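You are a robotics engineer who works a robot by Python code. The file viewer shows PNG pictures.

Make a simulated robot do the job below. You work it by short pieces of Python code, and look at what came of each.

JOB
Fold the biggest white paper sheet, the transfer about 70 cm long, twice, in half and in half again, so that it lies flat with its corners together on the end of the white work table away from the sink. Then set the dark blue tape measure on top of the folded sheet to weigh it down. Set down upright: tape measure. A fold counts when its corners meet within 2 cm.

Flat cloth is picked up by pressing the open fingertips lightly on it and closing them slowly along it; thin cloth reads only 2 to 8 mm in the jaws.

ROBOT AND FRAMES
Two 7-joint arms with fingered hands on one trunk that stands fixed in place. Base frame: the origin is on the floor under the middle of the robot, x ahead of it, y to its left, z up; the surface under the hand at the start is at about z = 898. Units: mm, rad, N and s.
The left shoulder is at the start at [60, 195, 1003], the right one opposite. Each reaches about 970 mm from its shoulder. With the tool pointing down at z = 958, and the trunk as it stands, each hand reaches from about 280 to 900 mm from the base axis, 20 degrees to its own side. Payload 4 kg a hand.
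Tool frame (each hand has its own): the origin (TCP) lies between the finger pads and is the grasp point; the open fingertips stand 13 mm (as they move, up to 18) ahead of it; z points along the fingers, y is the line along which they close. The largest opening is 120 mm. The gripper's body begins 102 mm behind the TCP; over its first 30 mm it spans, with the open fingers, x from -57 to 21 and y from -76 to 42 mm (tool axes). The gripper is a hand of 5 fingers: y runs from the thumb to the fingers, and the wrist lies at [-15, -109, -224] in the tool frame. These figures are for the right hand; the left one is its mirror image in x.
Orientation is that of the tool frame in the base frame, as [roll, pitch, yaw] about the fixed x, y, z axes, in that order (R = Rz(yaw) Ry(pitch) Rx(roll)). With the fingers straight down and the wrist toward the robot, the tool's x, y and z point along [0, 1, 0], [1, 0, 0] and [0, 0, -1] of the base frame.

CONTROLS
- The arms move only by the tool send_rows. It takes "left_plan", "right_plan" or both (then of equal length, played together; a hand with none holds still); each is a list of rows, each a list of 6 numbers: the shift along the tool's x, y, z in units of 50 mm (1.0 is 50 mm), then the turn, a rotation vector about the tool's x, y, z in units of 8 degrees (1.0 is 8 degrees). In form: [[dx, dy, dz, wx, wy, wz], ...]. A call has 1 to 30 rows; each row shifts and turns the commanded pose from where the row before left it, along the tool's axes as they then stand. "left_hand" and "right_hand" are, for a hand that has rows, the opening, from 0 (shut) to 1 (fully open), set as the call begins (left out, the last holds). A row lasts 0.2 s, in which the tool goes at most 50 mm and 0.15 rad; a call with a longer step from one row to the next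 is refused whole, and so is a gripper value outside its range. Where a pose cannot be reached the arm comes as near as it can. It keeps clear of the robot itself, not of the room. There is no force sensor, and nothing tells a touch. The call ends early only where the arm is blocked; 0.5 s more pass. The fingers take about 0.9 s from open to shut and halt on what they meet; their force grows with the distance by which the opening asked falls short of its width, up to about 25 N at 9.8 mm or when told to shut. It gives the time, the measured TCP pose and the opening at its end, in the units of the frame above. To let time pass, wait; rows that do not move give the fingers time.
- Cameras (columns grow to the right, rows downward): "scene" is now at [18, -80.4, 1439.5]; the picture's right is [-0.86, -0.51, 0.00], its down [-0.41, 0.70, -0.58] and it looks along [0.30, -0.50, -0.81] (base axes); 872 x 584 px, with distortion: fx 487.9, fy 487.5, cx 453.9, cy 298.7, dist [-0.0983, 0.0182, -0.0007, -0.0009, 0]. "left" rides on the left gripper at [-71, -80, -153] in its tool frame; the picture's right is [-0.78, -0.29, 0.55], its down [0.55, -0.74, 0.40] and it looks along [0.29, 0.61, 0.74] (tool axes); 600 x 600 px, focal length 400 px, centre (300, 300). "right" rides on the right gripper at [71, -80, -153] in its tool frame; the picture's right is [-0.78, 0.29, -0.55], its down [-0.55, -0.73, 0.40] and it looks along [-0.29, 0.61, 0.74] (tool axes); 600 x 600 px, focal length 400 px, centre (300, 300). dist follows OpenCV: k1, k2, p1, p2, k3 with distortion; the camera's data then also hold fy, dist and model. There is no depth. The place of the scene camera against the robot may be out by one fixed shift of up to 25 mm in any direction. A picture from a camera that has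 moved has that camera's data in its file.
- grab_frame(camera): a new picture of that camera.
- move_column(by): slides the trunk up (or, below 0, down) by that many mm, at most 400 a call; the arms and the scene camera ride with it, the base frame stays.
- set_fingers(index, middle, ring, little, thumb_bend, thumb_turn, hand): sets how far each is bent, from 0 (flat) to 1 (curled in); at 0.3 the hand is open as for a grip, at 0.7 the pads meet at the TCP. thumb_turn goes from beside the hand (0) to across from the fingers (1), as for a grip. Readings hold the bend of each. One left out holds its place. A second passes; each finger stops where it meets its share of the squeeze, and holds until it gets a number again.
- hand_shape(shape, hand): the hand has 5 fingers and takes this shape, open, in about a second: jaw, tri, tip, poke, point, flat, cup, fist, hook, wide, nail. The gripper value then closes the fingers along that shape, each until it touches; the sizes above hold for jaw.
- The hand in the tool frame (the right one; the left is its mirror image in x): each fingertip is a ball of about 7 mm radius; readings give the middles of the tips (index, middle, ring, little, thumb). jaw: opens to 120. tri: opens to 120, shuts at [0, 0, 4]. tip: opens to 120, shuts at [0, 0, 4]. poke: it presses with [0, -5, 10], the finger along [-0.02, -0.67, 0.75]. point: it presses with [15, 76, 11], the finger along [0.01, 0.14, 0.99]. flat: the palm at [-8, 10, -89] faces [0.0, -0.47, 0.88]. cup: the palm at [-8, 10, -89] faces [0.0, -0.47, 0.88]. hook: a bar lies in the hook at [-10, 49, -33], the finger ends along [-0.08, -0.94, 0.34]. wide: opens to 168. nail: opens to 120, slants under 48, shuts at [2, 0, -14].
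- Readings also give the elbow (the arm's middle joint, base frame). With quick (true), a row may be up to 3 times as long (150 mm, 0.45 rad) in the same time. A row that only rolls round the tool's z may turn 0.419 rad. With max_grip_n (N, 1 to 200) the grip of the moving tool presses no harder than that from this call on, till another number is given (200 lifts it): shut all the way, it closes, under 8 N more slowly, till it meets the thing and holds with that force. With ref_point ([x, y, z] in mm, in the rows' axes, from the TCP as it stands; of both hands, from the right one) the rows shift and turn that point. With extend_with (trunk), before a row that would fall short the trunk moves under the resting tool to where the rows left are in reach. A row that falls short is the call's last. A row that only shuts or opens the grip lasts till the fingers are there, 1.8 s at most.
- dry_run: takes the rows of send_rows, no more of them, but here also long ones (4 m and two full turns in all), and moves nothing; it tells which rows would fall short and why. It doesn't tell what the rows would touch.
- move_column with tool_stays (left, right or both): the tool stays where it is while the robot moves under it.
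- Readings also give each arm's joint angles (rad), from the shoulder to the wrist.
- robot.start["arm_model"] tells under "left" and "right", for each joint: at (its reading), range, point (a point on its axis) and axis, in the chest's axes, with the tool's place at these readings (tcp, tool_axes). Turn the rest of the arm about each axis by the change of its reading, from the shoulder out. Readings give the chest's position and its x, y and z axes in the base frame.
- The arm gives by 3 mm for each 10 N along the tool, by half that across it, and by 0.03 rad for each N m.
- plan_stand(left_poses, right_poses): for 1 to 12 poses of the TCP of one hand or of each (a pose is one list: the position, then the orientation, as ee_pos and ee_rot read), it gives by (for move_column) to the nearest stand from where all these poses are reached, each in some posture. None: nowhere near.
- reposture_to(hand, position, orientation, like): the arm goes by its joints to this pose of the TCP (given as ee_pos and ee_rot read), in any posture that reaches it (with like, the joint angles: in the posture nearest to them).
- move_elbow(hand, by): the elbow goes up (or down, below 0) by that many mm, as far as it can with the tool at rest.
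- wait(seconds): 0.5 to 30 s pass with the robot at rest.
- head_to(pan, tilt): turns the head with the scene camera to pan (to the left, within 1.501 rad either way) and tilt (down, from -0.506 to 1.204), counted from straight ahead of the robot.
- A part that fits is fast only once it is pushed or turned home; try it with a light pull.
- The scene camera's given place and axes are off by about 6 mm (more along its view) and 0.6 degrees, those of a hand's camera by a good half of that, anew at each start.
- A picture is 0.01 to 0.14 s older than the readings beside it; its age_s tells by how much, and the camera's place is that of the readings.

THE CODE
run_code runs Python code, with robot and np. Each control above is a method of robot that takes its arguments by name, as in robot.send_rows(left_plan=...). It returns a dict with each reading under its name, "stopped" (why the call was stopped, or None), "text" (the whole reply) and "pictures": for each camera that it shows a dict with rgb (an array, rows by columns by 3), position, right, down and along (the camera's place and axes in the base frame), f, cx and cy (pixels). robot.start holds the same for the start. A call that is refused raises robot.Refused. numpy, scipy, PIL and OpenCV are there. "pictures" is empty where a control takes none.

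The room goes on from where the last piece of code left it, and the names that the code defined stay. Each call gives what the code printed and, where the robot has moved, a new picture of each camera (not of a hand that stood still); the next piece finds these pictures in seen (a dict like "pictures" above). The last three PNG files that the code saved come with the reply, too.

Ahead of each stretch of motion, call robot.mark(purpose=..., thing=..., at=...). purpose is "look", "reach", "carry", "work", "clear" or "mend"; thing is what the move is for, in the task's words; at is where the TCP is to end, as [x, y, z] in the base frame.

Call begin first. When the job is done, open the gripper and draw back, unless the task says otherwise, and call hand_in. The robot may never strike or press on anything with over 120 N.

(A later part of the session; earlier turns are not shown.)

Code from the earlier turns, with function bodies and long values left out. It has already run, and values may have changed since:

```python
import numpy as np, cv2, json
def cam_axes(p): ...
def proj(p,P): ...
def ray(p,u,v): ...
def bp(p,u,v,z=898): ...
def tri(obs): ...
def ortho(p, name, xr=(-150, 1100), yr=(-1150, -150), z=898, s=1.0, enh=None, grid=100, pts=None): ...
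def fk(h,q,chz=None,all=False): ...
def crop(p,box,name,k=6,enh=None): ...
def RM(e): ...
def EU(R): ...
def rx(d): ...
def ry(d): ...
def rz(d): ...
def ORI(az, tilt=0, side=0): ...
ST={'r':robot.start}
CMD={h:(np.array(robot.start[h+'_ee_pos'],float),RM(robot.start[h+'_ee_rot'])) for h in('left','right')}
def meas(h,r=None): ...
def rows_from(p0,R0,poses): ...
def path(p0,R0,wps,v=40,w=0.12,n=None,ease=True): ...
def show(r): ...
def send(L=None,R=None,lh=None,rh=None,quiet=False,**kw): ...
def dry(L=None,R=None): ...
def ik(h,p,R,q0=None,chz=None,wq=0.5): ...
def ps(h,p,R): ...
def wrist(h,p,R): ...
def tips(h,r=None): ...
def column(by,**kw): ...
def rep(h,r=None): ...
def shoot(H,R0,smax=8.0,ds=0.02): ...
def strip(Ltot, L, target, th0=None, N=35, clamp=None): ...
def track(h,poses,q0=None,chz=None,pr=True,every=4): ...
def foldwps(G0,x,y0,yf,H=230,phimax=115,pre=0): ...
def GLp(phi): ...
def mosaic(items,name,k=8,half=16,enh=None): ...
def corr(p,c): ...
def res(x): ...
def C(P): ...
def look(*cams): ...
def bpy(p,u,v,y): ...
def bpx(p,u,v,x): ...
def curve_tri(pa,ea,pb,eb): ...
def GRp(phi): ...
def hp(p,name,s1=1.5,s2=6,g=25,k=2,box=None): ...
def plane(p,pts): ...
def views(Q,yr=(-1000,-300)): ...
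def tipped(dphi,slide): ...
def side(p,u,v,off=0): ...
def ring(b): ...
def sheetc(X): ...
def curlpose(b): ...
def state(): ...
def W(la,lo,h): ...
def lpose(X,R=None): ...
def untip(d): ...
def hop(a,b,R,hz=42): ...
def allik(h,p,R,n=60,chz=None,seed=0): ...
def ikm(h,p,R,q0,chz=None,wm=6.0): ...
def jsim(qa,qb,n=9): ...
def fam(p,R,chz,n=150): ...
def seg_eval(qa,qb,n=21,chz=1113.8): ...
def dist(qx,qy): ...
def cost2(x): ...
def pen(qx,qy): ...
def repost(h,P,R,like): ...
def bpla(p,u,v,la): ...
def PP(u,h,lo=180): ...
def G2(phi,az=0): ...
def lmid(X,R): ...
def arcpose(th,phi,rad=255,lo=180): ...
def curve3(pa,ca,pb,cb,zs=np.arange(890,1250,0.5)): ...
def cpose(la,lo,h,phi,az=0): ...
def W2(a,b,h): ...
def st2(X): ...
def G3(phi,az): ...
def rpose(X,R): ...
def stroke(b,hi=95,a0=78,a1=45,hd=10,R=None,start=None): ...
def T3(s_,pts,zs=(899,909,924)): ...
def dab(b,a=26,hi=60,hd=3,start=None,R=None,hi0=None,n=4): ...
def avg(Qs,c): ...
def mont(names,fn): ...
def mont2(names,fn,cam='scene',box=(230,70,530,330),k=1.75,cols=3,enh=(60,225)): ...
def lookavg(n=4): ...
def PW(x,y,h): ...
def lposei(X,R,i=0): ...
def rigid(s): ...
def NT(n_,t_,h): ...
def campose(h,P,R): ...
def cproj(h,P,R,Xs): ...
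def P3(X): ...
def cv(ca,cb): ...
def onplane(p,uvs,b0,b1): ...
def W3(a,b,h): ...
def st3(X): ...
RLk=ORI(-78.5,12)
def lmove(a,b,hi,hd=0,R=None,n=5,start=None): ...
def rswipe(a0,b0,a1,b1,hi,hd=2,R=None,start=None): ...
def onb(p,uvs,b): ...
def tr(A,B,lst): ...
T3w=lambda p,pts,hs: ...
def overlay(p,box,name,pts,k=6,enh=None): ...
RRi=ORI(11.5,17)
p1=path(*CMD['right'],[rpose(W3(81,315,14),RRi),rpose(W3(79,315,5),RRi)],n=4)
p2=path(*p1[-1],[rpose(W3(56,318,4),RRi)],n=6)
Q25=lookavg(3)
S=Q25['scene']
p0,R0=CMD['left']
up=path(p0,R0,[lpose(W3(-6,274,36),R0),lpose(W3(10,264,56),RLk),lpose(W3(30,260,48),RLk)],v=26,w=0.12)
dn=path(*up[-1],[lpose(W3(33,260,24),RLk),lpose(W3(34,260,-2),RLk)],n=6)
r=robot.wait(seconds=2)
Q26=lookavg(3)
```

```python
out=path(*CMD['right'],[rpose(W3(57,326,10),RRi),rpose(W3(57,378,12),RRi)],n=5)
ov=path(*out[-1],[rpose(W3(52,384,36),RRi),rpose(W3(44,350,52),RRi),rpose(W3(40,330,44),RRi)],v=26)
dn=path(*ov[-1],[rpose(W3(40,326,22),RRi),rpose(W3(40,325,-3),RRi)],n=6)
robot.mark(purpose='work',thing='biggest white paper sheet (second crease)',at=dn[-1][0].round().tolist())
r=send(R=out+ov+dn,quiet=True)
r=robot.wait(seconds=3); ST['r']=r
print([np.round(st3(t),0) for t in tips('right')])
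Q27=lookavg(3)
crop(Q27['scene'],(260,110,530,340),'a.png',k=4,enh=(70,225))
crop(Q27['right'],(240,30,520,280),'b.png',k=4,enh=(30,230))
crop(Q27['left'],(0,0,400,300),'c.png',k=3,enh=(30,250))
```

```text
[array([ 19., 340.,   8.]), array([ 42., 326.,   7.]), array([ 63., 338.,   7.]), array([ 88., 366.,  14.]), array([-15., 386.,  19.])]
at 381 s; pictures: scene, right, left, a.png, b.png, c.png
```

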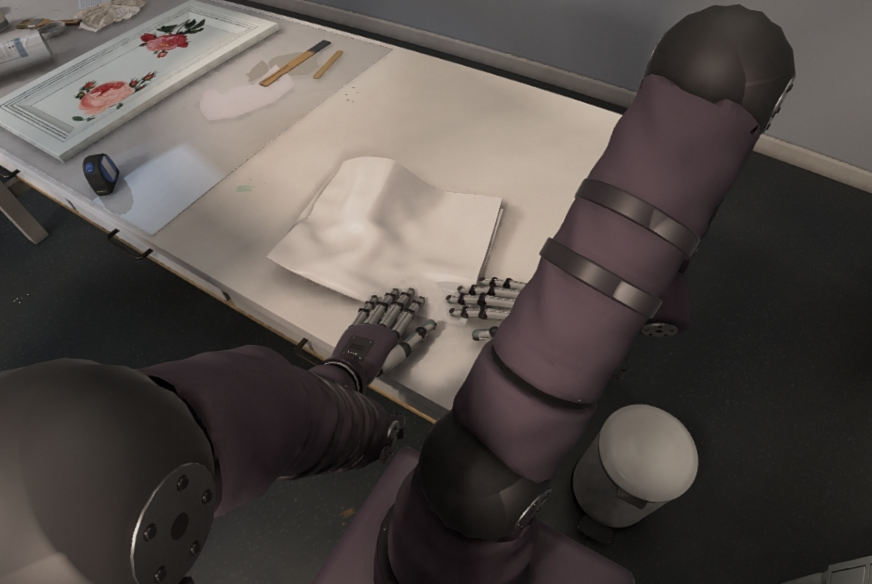

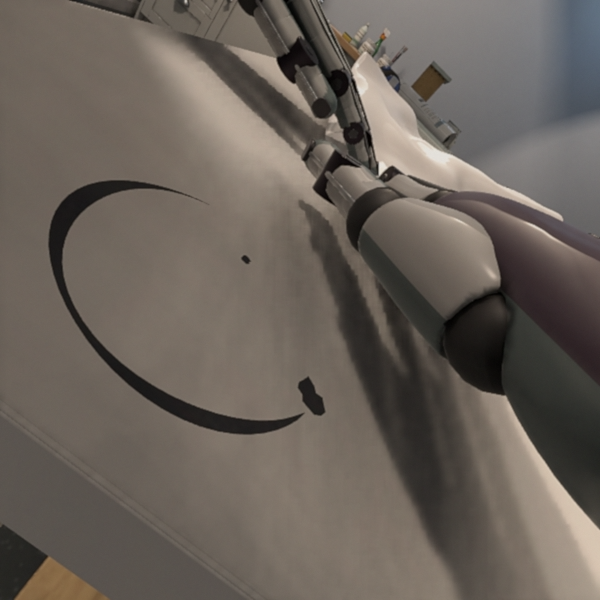

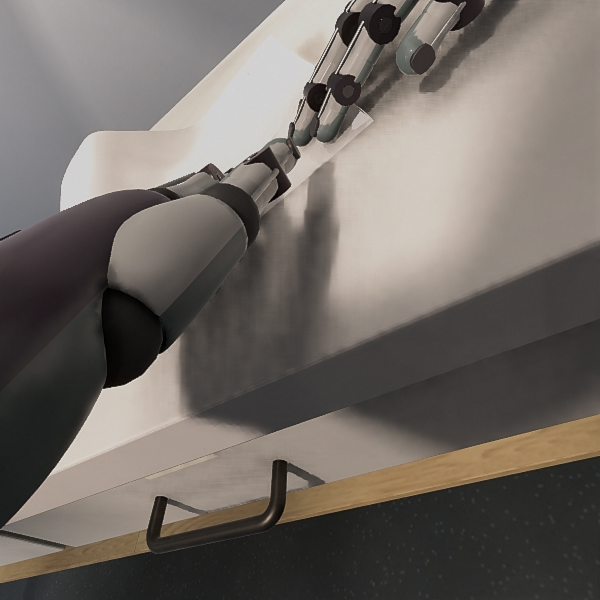

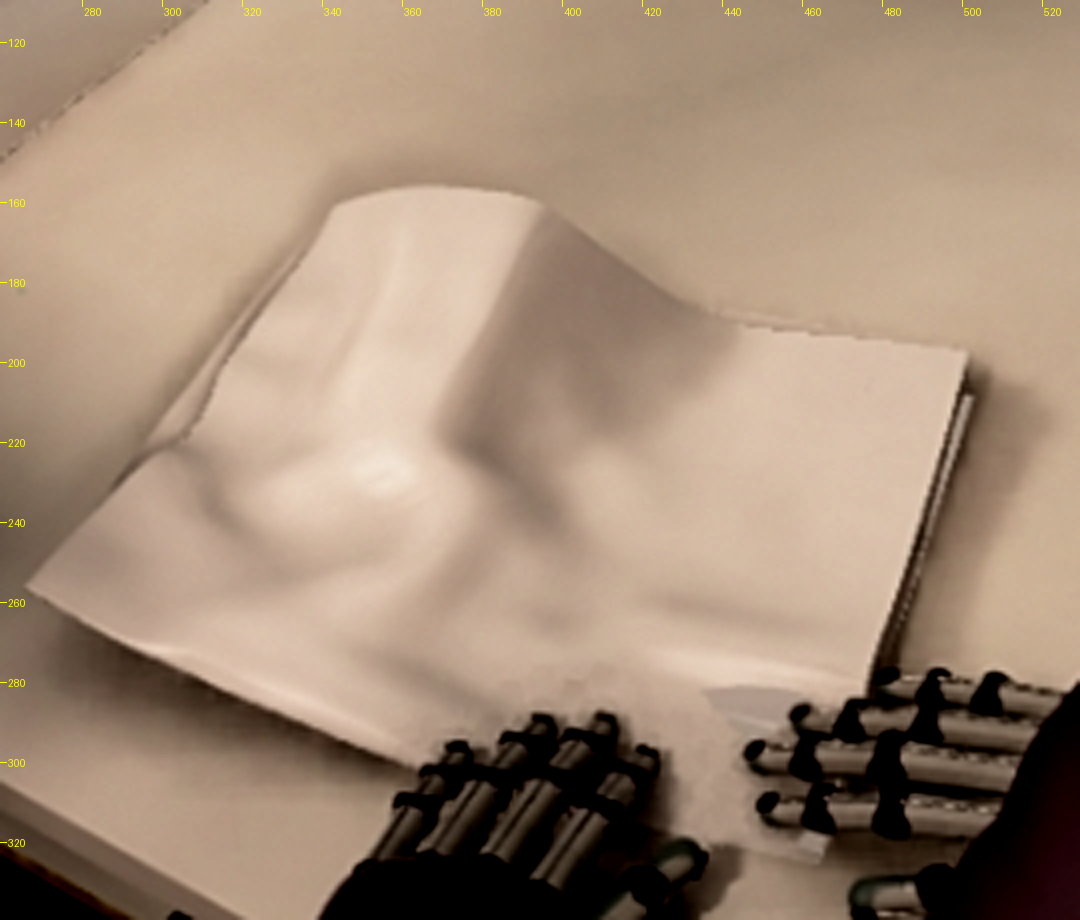

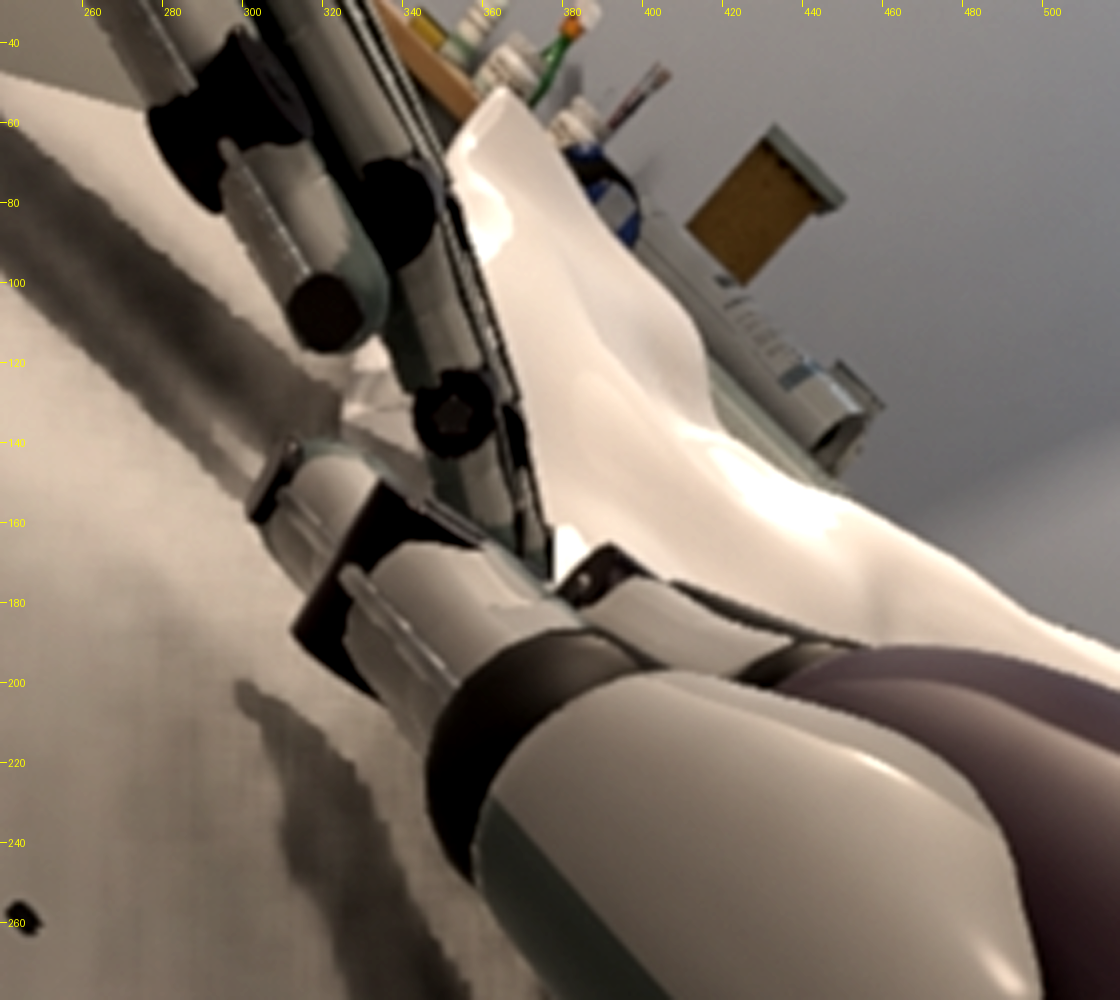

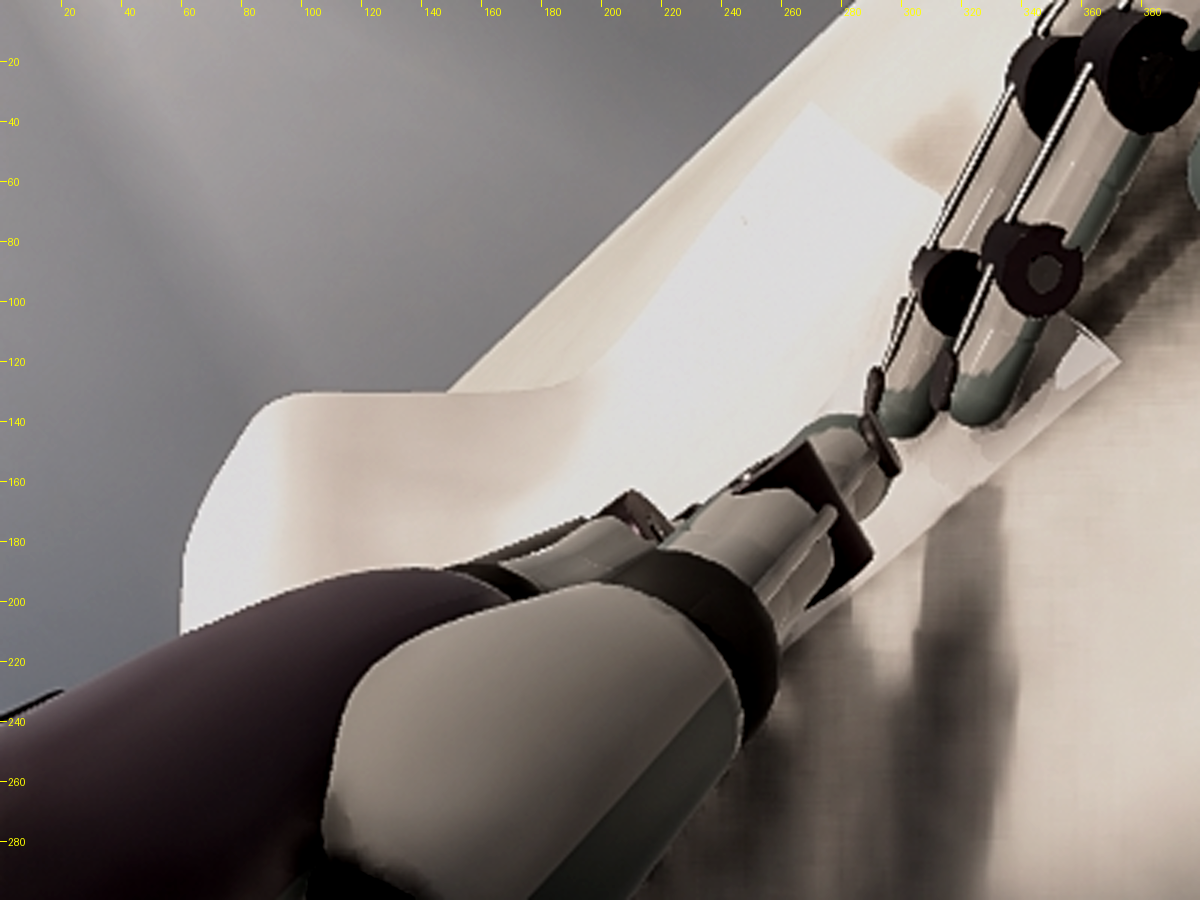

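```python
S=Q27['scene'];Rc=Q27['right'];Lc=Q27['left']
tr(S,Rc,[('K',(266,256),(363,52))])
tr(S,Lc,[('F',(464.5,324.5),(373,120.5)),('B2c',(501.5,197),(270,33)),('ridge',(395,160.5),(95,132))])
T3w(S,[('c1',(362,301)),('c2',(330,287)),('c3',(300,273)),('c0',(420,317))],(3,12,25,40))
```

```text
K [-6.3 30.5 55.7] [[-0.1, 0.4], [0.5, 0.1]]
F [  8.7 360.9  -2.3] [[0.4, 0.2], [-1.2, 0.5]]
B2c [276.8 346.   27.4] [[0.5, 0.2], [-0.9, 0.5]]
ridge [254.7 148.5  77.2] [[0.4, -0.0], [-0.6, 0.5]]
c1 [[-5.0, 191.0, 3.0], [-10.0, 195.0, 12.0], [-18.0, 201.0, 25.0], [-27.0, 207.0, 40.0]]
c2 [[4.0, 129.0, 3.0], [-1.0, 134.0, 12.0], [-9.0, 141.0, 25.0], [-19.0, 149.0, 40.0]]
c3 [[14.0, 67.0, 3.0], [9.0, 72.0, 12.0], [0.0, 81.0, 25.0], [-9.0, 90.0, 40.0]]
c0 [[-3.0, 291.0, 3.0], [-9.0, 293.0, 12.0], [-17.0, 297.0, 25.0], [-26.0, 301.0, 40.0]]
at 381 s; pictures: none, as the robot has not moved
```

```python
sw=path(*CMD['left'],[lpose(W3(29,200,0),RLk),lpose(W3(27,130,0),RLk)],n=16)
robot.mark(purpose='work',thing='biggest white paper sheet (second crease)',at=sw[-1][0].round().tolist())
r=send(L=sw,quiet=True)
print([np.round(st3(t),0) for t in tips('left')])
Q28=lookavg(3)
crop(Q28['scene'],(250,110,530,340),'a.png',k=4,enh=(70,225))
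crop(Q28['right'],(240,30,520,280),'b.png',k=4,enh=(30,230))
crop(Q28['left'],(0,0,400,300),'c.png',k=3,enh=(30,250))
```

```text
[array([ 13., 162.,  10.]), array([ 26., 139.,   6.]), array([ 16., 117.,  10.]), array([-11.,  93.,  18.]), array([-34., 195.,  25.])]
at 386 s; pictures: scene, right, left, a.png, b.png, c.png
```

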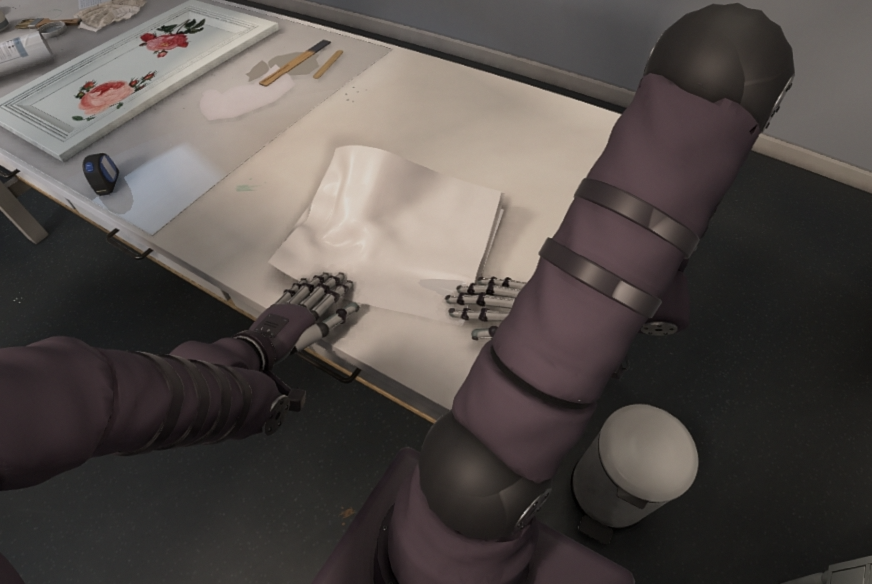

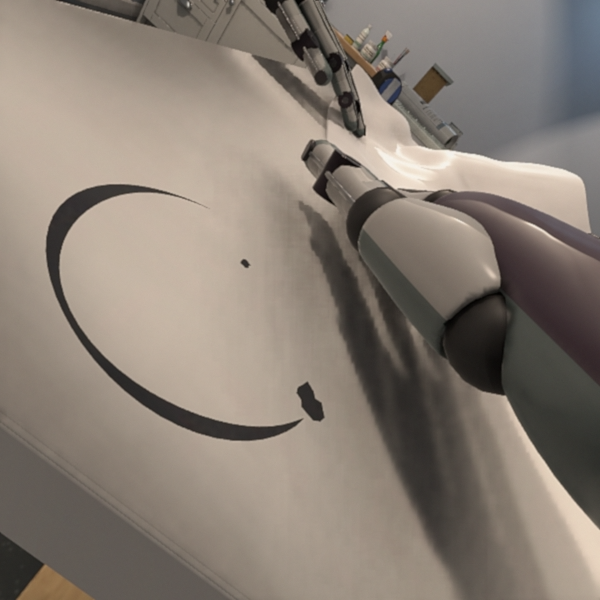

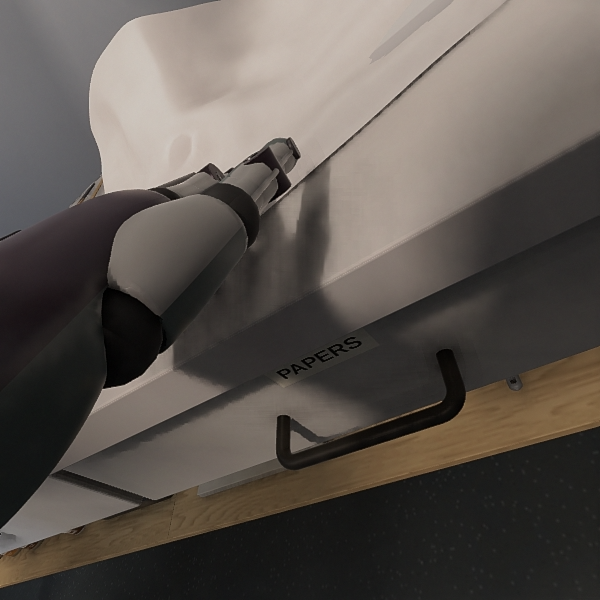

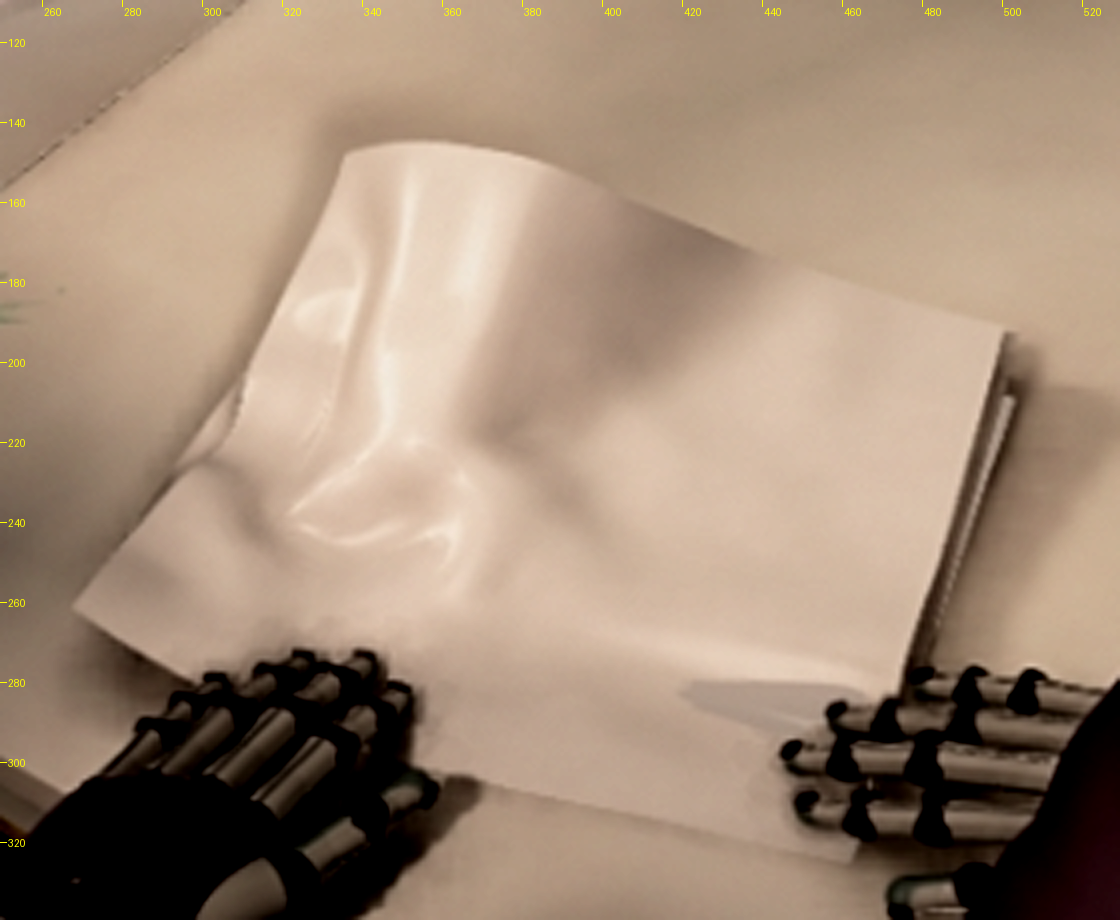

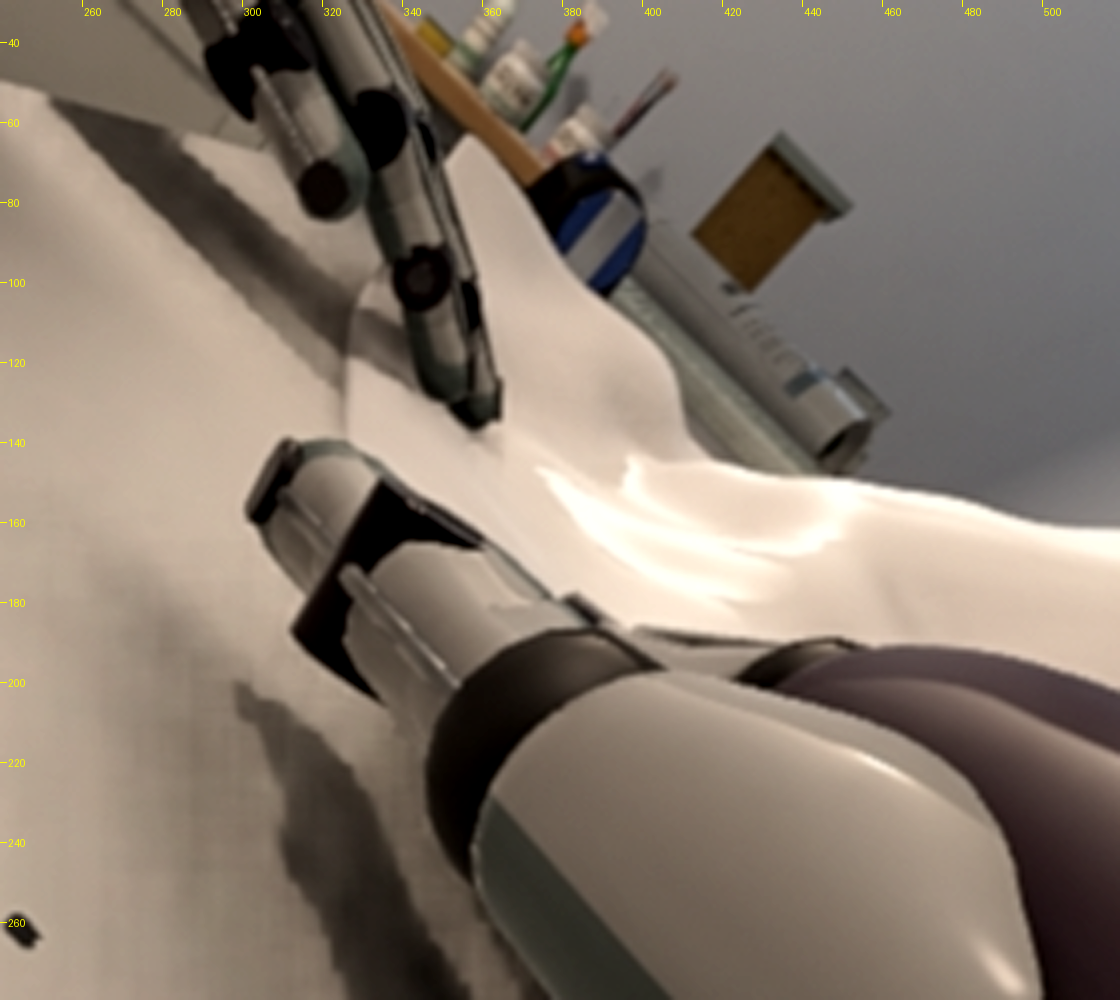

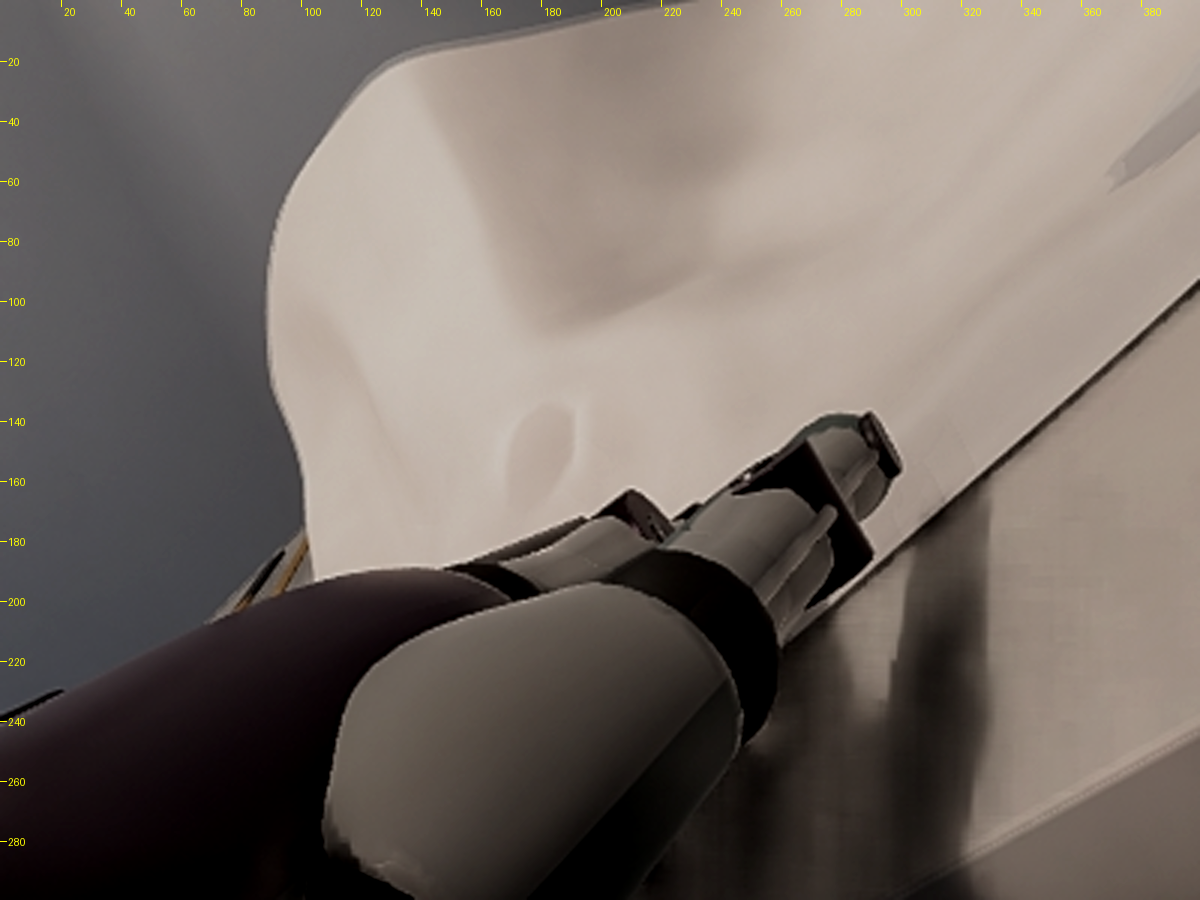

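```python
S=Q28['scene'];Rc=Q28['right'];Lc=Q28['left']
crop(S,(340,270,480,340),'a.png',k=8,enh=(100,210))
tr(S,Rc,[('K',(267.5,261),(356,63)),('bump',(301,224),(405,110))])
T3w(S,[('F',(462,325)),('c0',(440,320.5)),('c1',(420,316)),('c2',(400,311.5)),('c3',(380,307)),('c4',(368,304)),('c5',(298,281))],(1,6,12))
T3w(Lc,[('l0',(470,33)),('l1',(400,93)),('l2',(330,153)),('l3',(290,187)),('l4',(262,213))],(1,6))
tr(S,Lc,[('ridge',(380,148),(133,20)),('nearopen',(336,148),(89,118))])
crop(Lc,(200,0,520,260),'b.png',k=4,enh=(60,220))
```

```text
K [-7.9 31.2 45.6] [[0.1, -0.2], [-0.3, -0.0]]
bump [72.5 46.8 50. ] [[-1.3, 2.8], [4.5, 0.7]]
F [[4.0, 358.0, 1.0], [1.0, 358.0, 6.0], [-3.0, 359.0, 12.0]]
c0 [[1.0, 322.0, 1.0], [-2.0, 323.0, 6.0], [-6.0, 325.0, 12.0]]
c1 [[-1.0, 290.0, 1.0], [-4.0, 291.0, 6.0], [-8.0, 293.0, 12.0]]
c2 [[-3.0, 256.0, 1.0], [-6.0, 258.0, 6.0], [-10.0, 260.0, 12.0]]
c3 [[-6.0, 223.0, 1.0], [-9.0, 225.0, 6.0], [-12.0, 227.0, 12.0]]
c4 [[-6.0, 202.0, 1.0], [-9.0, 204.0, 6.0], [-13.0, 207.0, 12.0]]
c5 [[-1.0, 71.0, 1.0], [-4.0, 74.0, 6.0], [-8.0, 78.0, 12.0]]
l0 [[-3.0, 295.0, 1.0], [-16.0, 290.0, 6.0]]
l1 [[-4.0, 256.0, 1.0], [-16.0, 254.0, 6.0]]
l2 [[-5.0, 212.0, 1.0], [-17.0, 212.0, 6.0]]
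l3 [[-5.0, 185.0, 1.0], [-17.0, 187.0, 6.0]]
l4 [[-8.0, 164.0, 1.0], [-20.0, 167.0, 6.0]]
ridge [230.8 139.  116. ] [[3.1, 1.3], [-6.2, 2.2]]
nearopen [236.8  43.8  91.3] [[1.8, 0.4], [-3.0, 1.4]]
at 386 s; pictures: a.png, b.png
```

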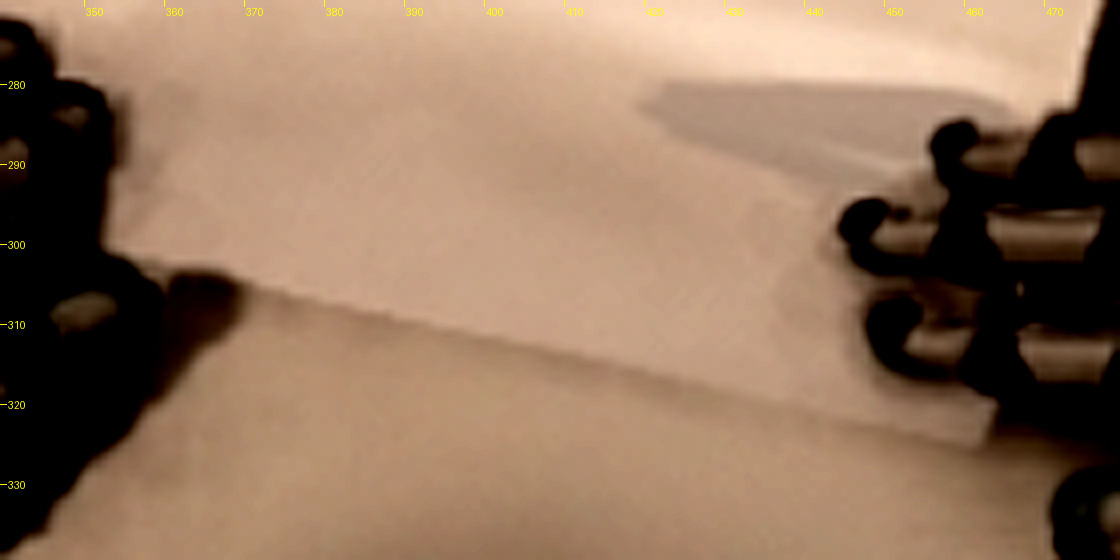

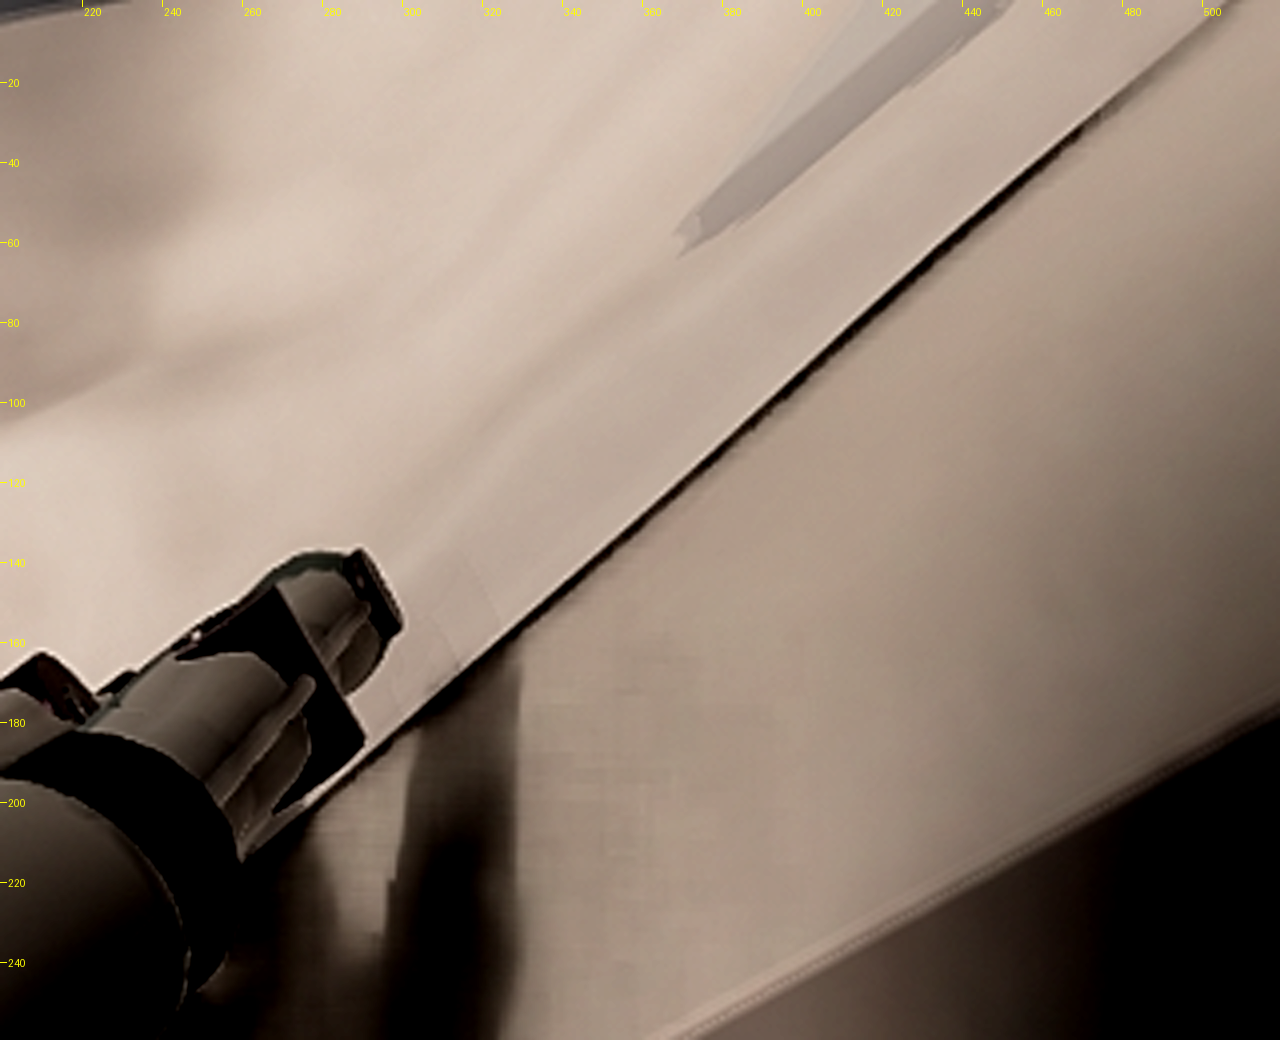

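```python
RRp=ORI(11.5,14)
up=path(*CMD['right'],[rpose(W3(42,326,50),RRi),rpose(W3(105,262,128),RRi),rpose(W3(168,160,138),RRp)],v=42)
dn=path(*up[-1],[rpose(W3(176,150,100),RRp),rpose(W3(196,148,55),RRp),rpose(W3(204,148,8),RRp)],n=9)
print(len(up),dry(R=up+dn))
robot.mark(purpose='work',thing='biggest white paper sheet (top flap)',at=dn[-1][0].round().tolist())
r=send(R=up+dn,quiet=True)
print([np.round(st3(t),0) for t in tips('right')])
Q29=lookavg(3)
crop(Q29['scene'],(250,110,530,340),'a.png',k=4,enh=(70,225))
```

```text
8 every row is in reach
right fingertips at the last pose, as now bent (base frame): [[443.0, -569.0, 916.0], [459.0, -590.0, 907.0], [453.0, -614.0, 910.0], [430.0, -643.0, 918.0], [389.0, -546.0, 926.0]]
[array([184., 161.,  13.]), array([205., 148.,  11.]), array([228., 160.,  12.]), array([252., 187.,  22.]), array([149., 207.,  29.])]
at 392 s; pictures: scene, right, left, a.png
```

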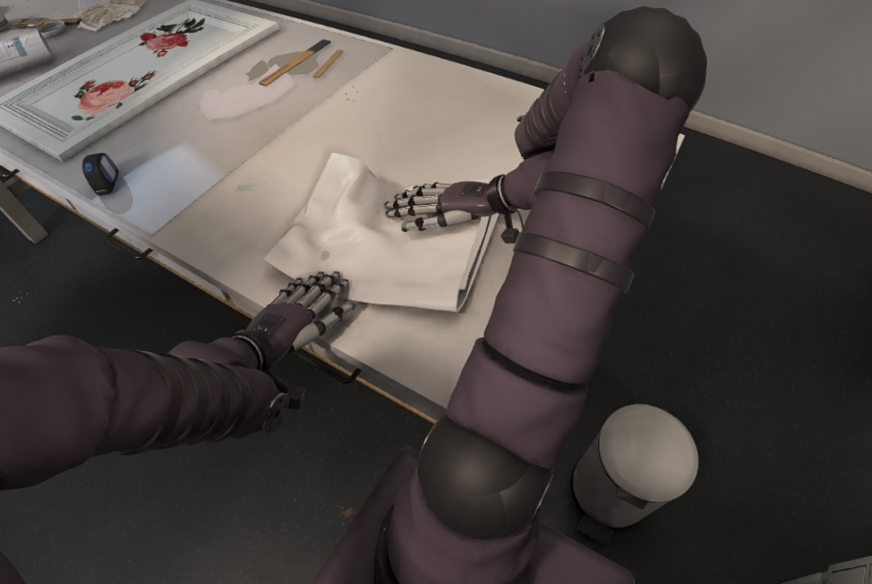

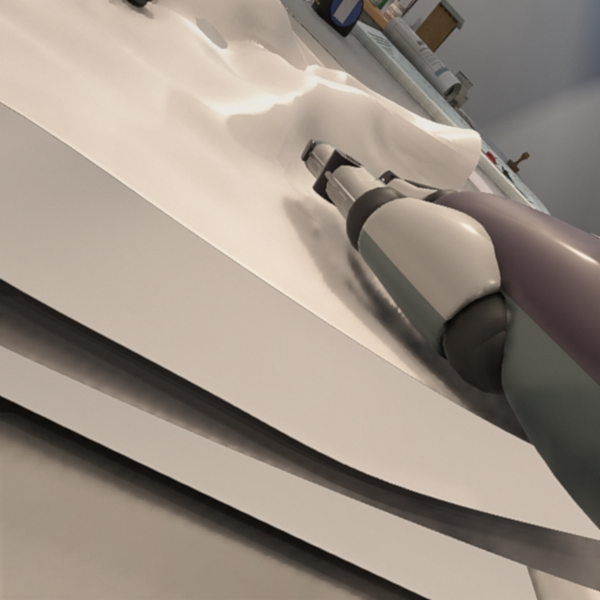

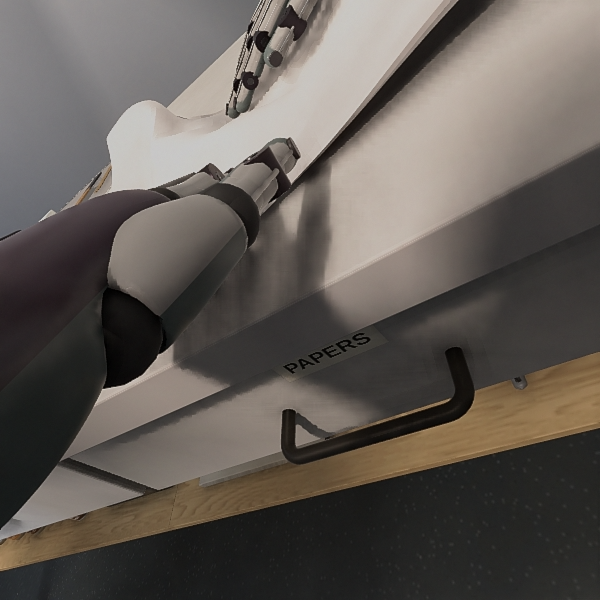

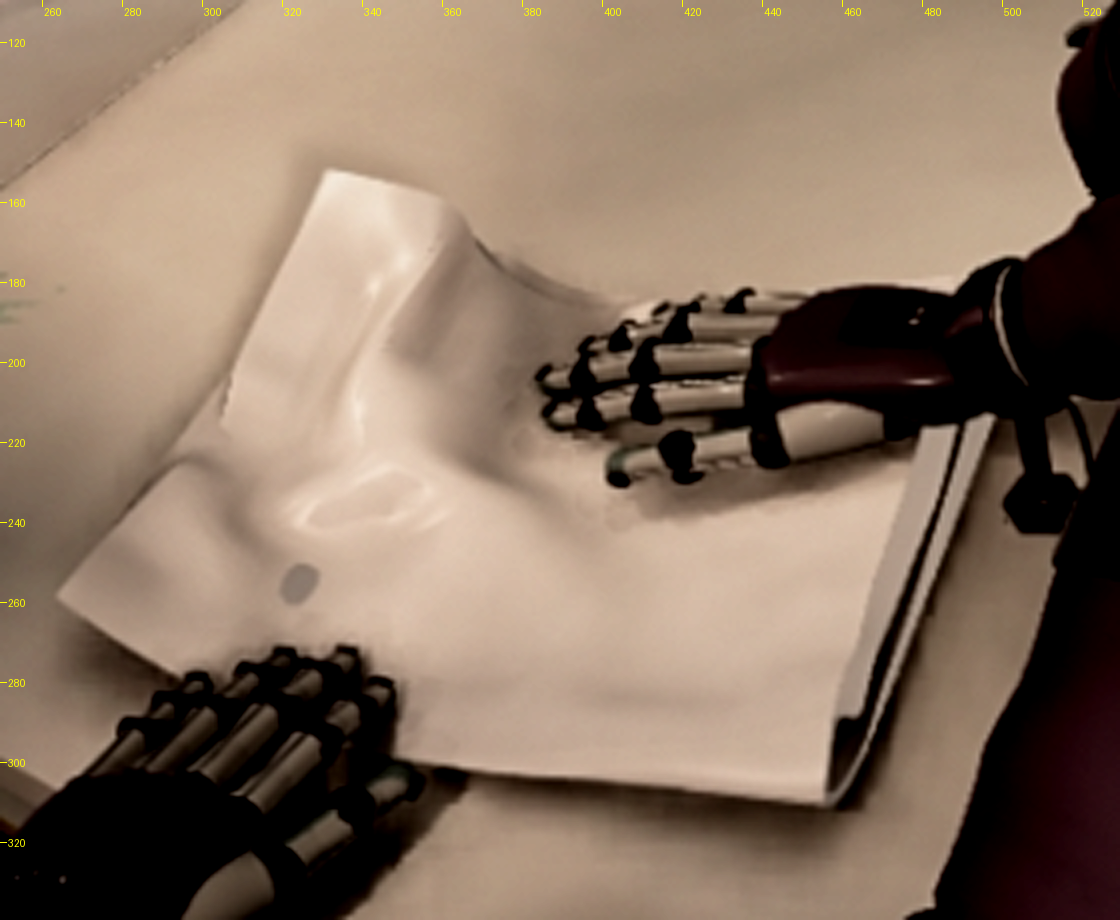

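```python
S=Q29['scene'];Rc=Q29['right'];Lc=Q29['left']
crop(S,(430,200,510,325),'a.png',k=9,enh=(20,215))
crop(Rc,(130,0,530,230),'b.png',k=3,enh=(90,250))
crop(Lc,(60,60,300,220),'c.png',k=5,enh=(90,255))
```

```text
at 392 s; pictures: a.png, b.png, c.png
```

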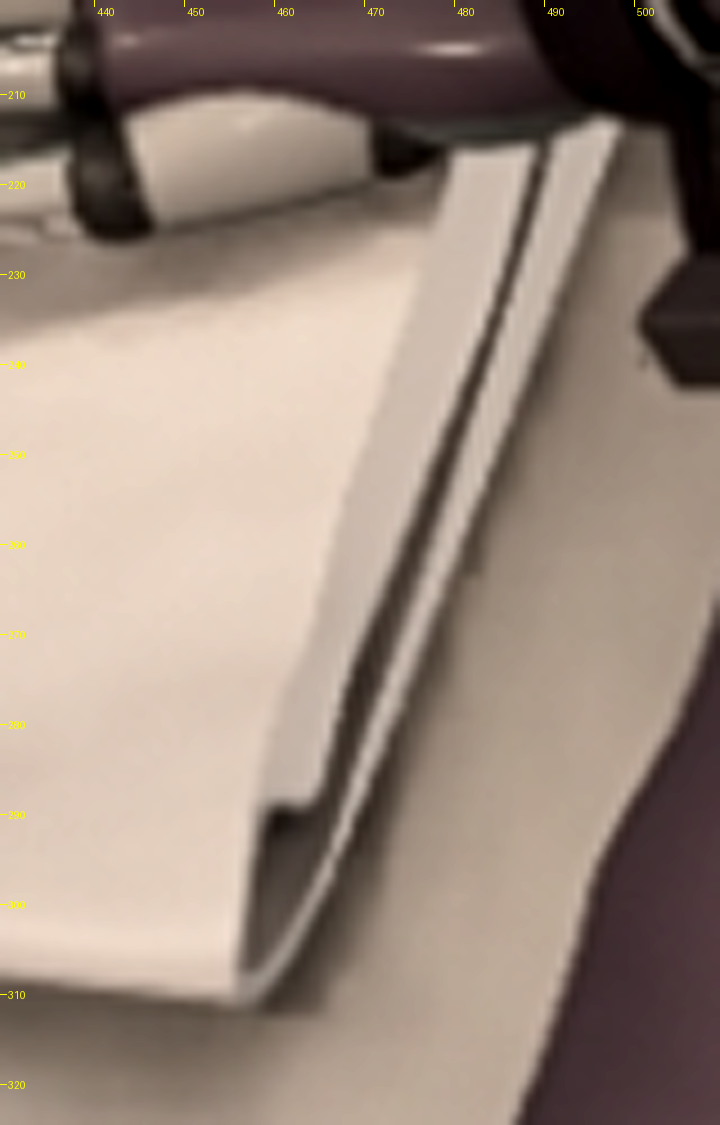

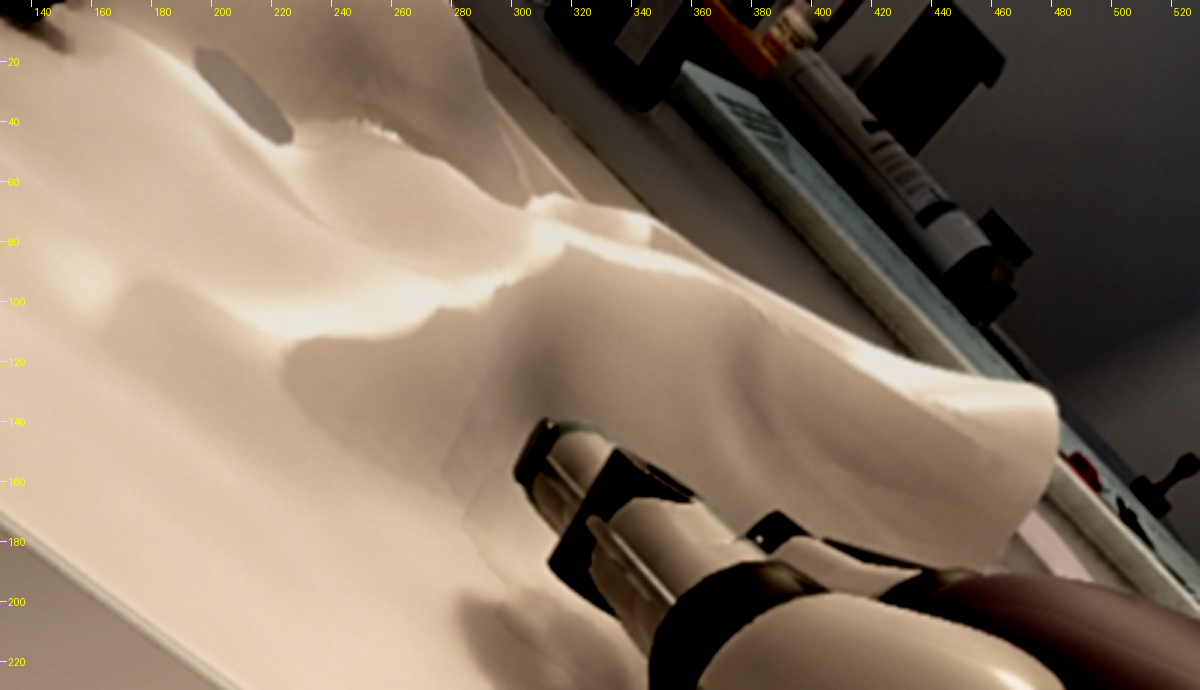

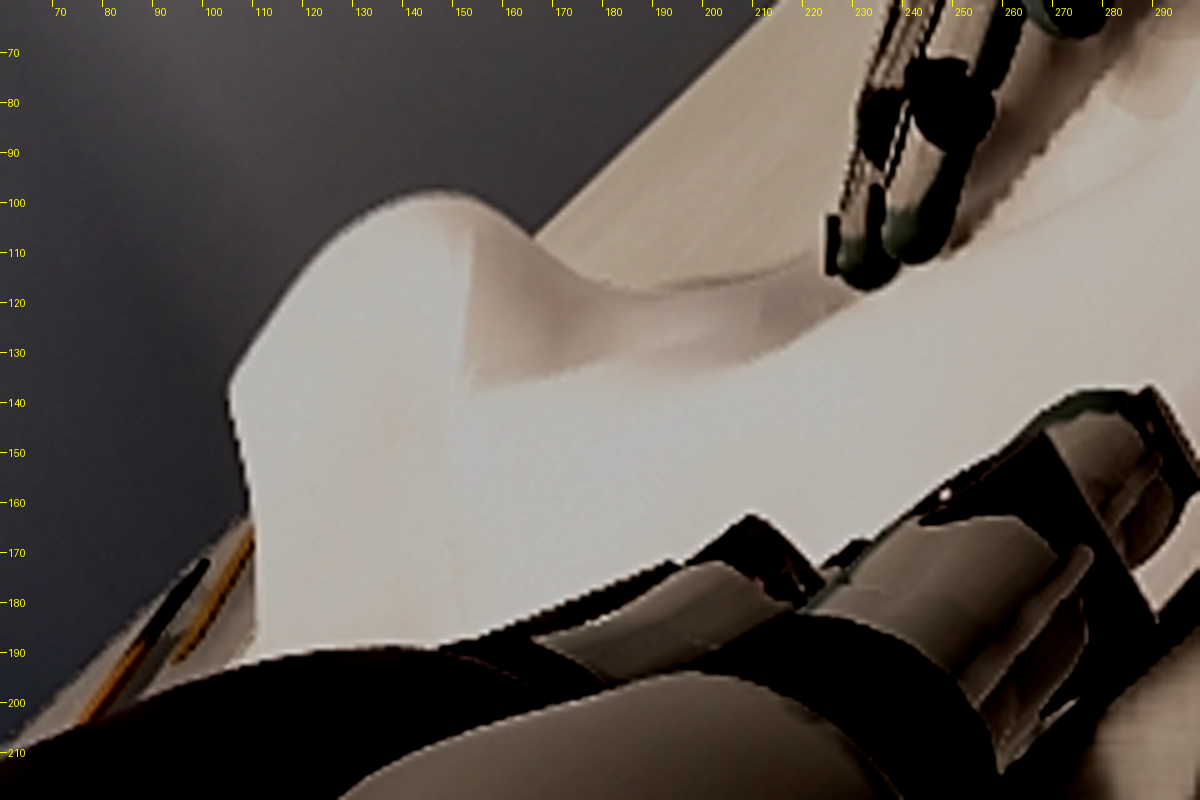

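```python
tr(S,Lc,[('nearopen',(331,151.5),(105.5,137)),('ridge',(361,160),(147,98))])
tr(S,Rc,[('bump',(295,223),(290,28)),('valley',(305,218),(307,66)),('patch',(324,255),(211,31)),('nearopen',(331,151.5),(480,132))])
T3w(S,[('K',(263.5,258)),('F',(457,311)),('c',(400,303.5)),('c5',(295,279))],(1,12,25,45))
crop(S,(255,140,385,290),'a.png',k=7,enh=(120,225))
```

```text
nearopen [253.4  17.4  65.6] [[0.7, 0.2], [-1.1, 0.5]]
ridge [250.2  80.9  63.3] [[0.7, 0.3], [-1.2, 0.5]]
bump [93.5 19.3 27.9] [[-0.0, 0.9], [2.0, -0.2]]
valley [119.4  21.9  16.6] [[-0.1, 0.8], [1.7, -0.2]]
patch [60.  89.4  5.7] [[0.0, 0.5], [1.3, -0.2]]
nearopen [259.1  15.1  65.8] [[1.0, -2.0], [-5.3, -0.3]]
K [[24.0, -12.0, 1.0], [17.0, -4.0, 12.0], [9.0, 6.0, 25.0], [-4.0, 21.0, 45.0]]
F [[27.0, 341.0, 1.0], [20.0, 344.0, 12.0], [12.0, 346.0, 25.0], [-2.0, 350.0, 45.0]]
c [[12.0, 250.0, 1.0], [5.0, 254.0, 12.0], [-4.0, 258.0, 25.0], [-16.0, 265.0, 45.0]]
c5 [[1.0, 64.0, 1.0], [-6.0, 71.0, 12.0], [-14.0, 79.0, 25.0], [-26.0, 92.0, 45.0]]
at 392 s; pictures: a.png
```

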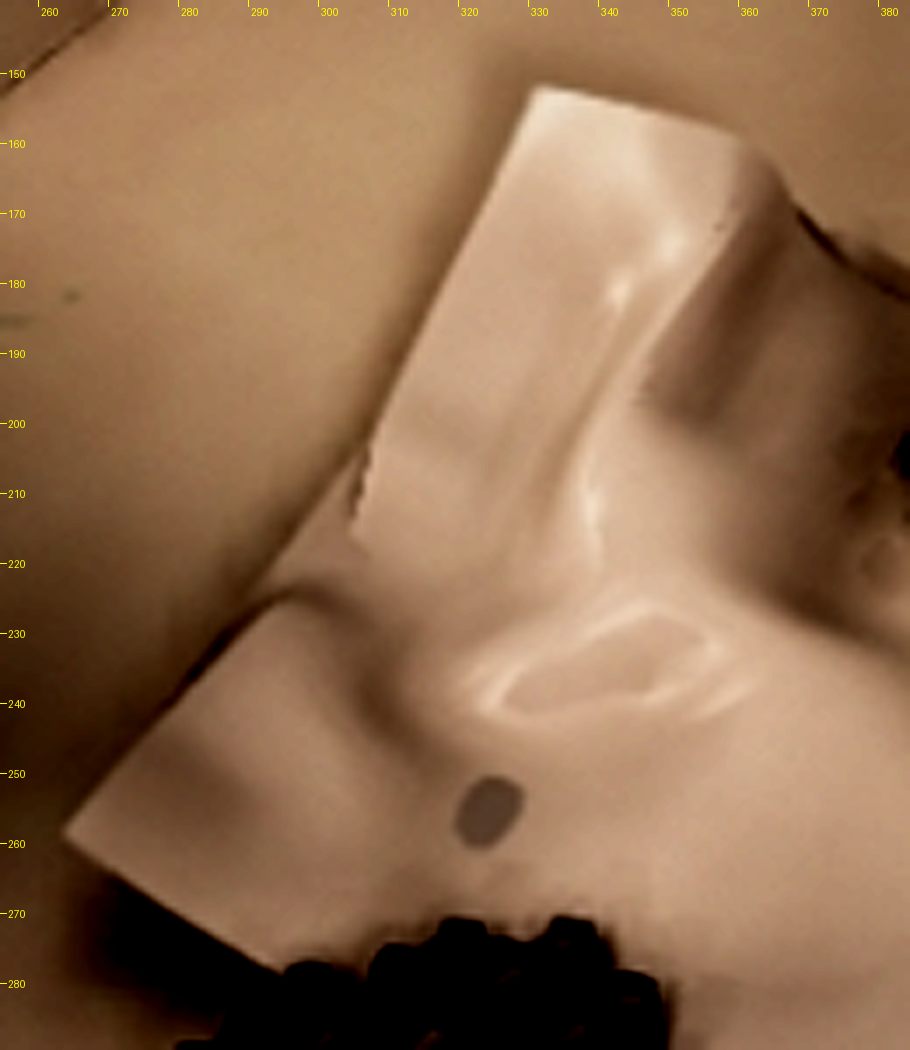

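```python
sw=path(*CMD['left'],[lpose(W3(28,85,0),RLk),lpose(W3(30,40,0),RLk)],n=14)
robot.mark(purpose='work',thing='biggest white paper sheet (second crease)',at=sw[-1][0].round().tolist())
r=send(L=sw,quiet=True)
r=robot.wait(seconds=1.5); ST['r']=r
print([np.round(st3(t),0) for t in tips('left')])
Q30=lookavg(3)
crop(Q30['scene'],(250,110,530,340),'a.png',k=4,enh=(70,225))
```

```text
[array([18., 64.,  9.]), array([30., 40.,  8.]), array([20., 17.,  9.]), array([-8., -4., 17.]), array([-29.,  98.,  25.])]
at 398 s; pictures: scene, left, a.png
```

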